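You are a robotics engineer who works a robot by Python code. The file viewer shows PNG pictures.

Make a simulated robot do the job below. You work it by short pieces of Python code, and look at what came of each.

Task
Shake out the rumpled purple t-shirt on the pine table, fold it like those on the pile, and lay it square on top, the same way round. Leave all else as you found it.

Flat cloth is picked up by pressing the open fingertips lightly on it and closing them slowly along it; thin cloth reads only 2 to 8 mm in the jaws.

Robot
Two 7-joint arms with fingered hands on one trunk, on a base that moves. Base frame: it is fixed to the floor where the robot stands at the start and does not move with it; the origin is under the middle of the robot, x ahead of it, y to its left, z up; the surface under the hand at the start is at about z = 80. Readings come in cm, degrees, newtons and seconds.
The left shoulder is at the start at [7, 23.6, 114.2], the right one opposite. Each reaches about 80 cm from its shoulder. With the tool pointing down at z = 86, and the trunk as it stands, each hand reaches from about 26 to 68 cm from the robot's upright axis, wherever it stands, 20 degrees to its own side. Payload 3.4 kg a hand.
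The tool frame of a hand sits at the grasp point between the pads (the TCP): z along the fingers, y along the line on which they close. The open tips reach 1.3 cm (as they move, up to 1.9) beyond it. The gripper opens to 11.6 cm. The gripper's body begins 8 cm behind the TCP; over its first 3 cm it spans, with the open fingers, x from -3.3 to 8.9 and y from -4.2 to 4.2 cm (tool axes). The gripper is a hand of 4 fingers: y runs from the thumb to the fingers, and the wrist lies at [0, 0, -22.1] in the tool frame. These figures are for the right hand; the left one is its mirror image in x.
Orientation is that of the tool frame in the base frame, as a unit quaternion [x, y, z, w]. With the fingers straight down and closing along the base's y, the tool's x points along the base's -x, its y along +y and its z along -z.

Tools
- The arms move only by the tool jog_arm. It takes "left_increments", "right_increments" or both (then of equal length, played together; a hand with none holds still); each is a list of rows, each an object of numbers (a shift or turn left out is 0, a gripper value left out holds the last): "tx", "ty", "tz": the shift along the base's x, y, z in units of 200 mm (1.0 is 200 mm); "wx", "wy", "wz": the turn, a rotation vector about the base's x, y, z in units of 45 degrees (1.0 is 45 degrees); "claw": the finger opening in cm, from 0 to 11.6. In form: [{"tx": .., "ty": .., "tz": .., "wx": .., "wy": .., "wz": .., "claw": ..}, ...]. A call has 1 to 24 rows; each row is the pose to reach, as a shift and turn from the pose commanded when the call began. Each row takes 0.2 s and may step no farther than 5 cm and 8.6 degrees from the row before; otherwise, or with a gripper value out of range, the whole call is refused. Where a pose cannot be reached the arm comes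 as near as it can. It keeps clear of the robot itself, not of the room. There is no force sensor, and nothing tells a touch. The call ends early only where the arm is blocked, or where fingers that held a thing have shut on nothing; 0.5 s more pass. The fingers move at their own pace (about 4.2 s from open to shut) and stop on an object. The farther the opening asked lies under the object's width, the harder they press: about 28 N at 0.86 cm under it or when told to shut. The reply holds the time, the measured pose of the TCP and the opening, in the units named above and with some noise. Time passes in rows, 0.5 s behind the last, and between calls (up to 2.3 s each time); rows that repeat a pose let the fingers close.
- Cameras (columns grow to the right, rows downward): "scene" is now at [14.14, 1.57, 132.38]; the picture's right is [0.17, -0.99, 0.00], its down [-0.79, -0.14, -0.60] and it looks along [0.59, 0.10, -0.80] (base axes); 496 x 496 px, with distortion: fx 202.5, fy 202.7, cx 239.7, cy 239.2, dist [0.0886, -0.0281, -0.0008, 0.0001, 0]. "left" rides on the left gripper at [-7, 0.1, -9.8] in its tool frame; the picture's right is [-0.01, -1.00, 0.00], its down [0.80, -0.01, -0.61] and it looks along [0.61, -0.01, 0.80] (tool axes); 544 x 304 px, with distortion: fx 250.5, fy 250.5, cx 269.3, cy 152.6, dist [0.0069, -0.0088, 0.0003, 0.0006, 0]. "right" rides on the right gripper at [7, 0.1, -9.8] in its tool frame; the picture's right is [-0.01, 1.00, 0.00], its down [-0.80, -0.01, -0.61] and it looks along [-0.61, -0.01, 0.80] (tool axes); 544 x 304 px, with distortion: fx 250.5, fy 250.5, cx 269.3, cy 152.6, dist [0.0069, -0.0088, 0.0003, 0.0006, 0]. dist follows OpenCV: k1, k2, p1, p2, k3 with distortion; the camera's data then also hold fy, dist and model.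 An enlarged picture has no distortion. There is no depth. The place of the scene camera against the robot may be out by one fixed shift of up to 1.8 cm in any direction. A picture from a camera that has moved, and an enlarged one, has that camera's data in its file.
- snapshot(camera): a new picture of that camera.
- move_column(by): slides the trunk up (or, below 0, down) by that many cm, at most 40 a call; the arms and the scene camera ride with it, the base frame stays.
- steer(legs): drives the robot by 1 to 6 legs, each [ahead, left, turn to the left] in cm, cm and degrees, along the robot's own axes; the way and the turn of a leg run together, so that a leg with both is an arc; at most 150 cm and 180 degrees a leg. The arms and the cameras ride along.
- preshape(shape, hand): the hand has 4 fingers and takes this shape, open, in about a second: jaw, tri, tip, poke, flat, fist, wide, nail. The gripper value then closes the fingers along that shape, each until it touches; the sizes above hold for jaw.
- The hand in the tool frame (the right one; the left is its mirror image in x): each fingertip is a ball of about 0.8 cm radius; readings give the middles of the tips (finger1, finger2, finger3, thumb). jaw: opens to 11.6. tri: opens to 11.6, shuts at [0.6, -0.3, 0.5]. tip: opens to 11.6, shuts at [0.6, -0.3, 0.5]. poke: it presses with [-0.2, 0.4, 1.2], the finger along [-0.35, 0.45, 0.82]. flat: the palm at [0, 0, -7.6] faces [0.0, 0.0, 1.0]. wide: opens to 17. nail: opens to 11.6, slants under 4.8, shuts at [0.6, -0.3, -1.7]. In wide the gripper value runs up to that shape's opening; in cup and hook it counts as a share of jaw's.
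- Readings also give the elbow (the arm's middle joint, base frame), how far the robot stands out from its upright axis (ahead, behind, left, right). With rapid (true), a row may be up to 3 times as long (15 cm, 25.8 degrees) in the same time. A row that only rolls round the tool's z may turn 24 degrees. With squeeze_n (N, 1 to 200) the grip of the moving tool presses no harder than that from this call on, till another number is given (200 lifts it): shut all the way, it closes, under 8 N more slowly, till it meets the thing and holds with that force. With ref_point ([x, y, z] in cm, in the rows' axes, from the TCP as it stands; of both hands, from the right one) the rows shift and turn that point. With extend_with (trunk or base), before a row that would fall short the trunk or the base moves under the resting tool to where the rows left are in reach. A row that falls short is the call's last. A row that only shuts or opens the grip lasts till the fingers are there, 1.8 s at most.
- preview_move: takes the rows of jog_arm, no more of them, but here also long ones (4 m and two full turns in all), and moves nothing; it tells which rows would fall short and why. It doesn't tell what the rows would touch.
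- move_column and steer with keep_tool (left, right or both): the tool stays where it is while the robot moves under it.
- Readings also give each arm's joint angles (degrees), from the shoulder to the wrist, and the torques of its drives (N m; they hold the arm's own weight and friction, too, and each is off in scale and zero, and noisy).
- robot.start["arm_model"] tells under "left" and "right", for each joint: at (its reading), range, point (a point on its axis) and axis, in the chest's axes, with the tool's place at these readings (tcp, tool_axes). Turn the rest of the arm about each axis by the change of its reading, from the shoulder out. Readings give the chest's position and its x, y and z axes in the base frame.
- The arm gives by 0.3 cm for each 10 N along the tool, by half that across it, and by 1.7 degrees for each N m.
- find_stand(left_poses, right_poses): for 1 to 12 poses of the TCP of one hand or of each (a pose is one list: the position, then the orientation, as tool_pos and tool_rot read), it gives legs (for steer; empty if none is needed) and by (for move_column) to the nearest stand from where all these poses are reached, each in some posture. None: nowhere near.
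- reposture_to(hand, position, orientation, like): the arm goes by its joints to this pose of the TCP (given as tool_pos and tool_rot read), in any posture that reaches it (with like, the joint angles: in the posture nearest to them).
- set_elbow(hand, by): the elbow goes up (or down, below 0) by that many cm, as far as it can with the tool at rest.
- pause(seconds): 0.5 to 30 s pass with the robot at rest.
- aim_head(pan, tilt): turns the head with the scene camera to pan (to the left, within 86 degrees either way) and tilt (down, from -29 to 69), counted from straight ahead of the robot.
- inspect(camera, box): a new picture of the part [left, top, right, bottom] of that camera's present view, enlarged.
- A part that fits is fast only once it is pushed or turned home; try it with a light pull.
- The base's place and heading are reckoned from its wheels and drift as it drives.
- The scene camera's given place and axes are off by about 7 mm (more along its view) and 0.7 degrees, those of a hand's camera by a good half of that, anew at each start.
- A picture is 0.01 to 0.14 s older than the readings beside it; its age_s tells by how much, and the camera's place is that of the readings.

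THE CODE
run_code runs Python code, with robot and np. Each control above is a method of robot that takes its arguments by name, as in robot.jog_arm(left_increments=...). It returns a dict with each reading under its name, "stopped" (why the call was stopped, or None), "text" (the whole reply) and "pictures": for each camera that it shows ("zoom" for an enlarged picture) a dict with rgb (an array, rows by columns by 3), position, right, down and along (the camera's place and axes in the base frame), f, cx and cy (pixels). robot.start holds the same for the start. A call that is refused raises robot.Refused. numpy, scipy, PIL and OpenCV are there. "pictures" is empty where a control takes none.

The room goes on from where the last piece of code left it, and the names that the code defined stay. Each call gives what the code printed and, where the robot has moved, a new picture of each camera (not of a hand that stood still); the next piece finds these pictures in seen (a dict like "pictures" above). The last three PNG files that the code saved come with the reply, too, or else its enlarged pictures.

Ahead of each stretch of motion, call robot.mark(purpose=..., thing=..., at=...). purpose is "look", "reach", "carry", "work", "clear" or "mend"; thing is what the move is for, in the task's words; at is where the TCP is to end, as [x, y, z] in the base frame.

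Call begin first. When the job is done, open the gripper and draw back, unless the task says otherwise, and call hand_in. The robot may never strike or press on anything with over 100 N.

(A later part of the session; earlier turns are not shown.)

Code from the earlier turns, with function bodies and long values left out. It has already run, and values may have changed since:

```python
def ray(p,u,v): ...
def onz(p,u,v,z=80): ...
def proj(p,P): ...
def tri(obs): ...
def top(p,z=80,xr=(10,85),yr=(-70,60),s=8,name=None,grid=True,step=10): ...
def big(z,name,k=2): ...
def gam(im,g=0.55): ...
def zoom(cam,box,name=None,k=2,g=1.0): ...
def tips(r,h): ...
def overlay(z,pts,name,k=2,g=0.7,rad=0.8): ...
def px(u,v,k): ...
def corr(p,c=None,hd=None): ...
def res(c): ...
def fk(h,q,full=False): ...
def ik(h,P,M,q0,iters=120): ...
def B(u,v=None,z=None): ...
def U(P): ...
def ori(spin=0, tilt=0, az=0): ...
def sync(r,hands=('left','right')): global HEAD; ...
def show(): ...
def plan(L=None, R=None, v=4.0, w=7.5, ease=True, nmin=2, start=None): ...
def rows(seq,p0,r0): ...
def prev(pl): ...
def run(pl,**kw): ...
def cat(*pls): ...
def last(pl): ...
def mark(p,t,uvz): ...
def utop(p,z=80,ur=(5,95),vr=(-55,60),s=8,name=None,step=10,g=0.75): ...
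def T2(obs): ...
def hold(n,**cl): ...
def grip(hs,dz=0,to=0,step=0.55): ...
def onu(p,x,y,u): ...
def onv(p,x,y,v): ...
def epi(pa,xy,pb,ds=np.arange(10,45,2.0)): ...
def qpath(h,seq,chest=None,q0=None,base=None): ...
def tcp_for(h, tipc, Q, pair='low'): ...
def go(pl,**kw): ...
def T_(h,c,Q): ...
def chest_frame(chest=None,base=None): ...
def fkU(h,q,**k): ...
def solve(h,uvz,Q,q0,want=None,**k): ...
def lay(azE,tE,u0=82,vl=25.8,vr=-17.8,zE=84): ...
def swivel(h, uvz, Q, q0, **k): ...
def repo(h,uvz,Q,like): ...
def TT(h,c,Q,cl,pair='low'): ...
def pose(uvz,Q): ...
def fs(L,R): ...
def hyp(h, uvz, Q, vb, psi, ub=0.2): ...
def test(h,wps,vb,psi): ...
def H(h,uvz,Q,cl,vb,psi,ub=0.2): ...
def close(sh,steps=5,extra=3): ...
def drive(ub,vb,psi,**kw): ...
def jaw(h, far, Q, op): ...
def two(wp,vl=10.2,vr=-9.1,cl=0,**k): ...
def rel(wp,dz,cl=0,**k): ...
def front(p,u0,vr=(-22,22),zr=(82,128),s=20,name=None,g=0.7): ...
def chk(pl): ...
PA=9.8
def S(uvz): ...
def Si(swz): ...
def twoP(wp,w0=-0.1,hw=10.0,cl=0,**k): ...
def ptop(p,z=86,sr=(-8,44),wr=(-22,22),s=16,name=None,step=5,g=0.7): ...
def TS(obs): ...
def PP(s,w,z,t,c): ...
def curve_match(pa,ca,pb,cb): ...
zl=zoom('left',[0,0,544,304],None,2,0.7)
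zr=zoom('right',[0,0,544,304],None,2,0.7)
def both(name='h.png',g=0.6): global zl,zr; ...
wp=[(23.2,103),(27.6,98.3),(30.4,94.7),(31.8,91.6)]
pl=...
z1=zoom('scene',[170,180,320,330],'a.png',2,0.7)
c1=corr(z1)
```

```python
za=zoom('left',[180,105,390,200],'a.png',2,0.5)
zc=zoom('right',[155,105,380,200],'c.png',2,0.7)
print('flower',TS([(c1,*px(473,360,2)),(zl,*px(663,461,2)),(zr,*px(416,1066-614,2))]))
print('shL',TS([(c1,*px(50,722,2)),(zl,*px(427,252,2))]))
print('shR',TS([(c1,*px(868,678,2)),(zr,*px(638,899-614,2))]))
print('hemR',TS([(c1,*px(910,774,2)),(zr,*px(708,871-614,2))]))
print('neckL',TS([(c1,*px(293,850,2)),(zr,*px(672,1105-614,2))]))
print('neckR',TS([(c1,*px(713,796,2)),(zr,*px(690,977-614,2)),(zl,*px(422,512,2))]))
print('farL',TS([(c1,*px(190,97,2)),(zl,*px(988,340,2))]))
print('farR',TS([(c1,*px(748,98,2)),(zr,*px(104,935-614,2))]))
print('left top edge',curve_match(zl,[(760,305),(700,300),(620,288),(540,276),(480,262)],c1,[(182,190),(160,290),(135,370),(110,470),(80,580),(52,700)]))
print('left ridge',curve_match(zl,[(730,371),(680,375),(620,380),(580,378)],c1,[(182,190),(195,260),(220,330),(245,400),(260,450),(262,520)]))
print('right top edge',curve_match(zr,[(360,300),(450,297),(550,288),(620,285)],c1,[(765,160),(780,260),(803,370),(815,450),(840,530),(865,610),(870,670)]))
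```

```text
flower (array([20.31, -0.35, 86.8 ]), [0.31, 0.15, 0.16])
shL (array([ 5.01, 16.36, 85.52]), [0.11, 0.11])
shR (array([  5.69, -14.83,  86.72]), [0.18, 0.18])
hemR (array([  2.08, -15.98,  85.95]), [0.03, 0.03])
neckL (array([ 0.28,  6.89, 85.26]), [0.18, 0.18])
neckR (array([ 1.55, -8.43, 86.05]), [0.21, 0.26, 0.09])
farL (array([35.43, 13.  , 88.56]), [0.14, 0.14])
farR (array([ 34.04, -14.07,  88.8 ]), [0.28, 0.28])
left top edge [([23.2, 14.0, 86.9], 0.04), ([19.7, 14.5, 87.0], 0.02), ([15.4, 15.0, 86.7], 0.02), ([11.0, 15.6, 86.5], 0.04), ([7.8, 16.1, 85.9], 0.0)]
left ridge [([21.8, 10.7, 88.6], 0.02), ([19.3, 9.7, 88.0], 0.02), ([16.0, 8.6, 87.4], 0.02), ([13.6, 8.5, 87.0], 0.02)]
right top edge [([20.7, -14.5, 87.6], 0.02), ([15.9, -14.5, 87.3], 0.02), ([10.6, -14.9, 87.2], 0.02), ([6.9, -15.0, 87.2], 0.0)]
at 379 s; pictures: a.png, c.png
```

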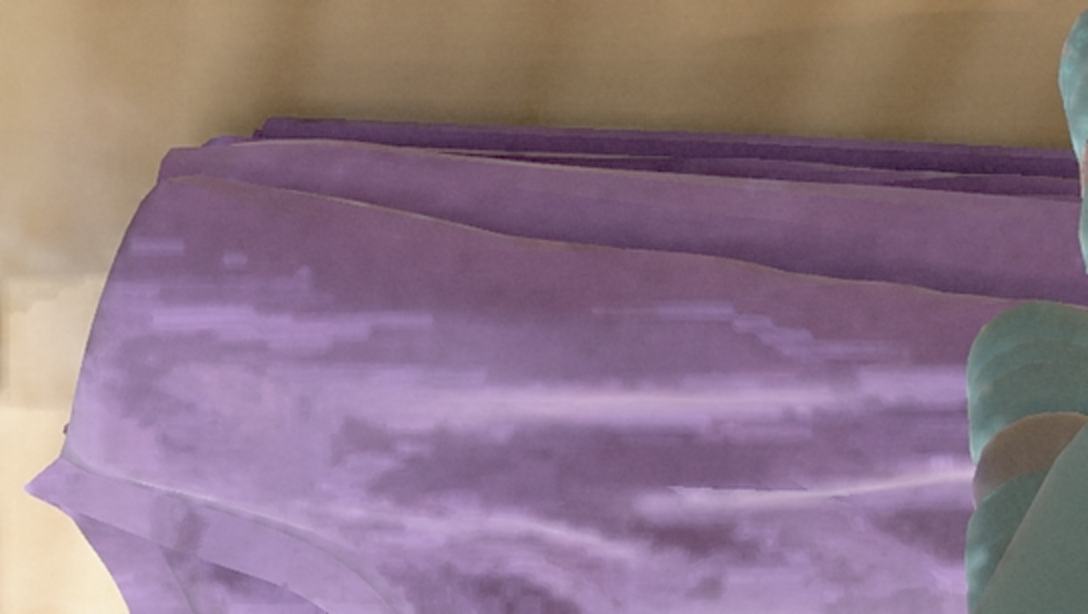

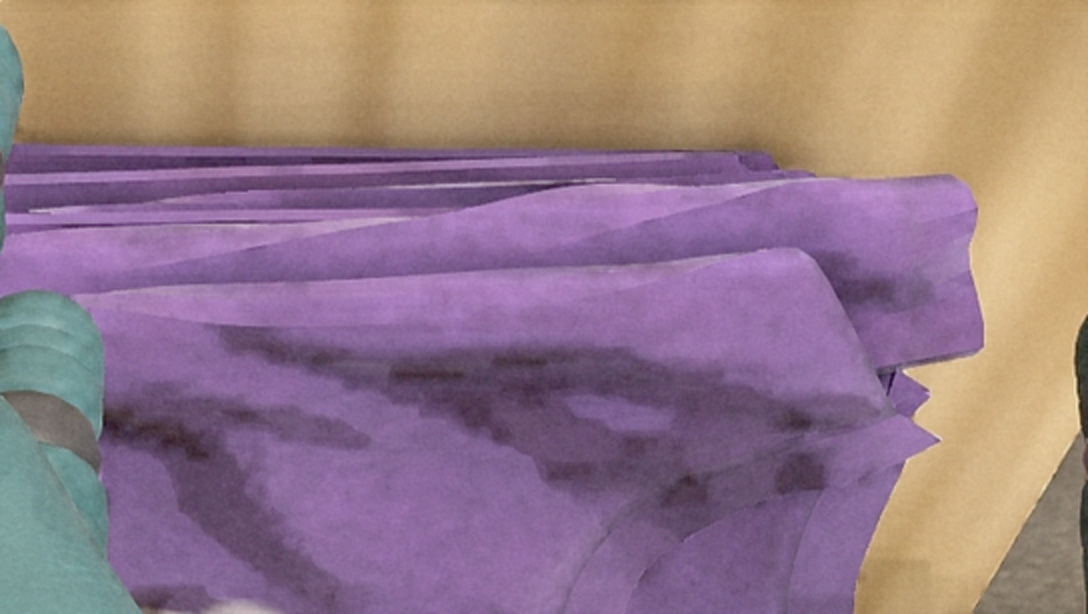

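Request:
hand_in()

```text
Handed in.
```

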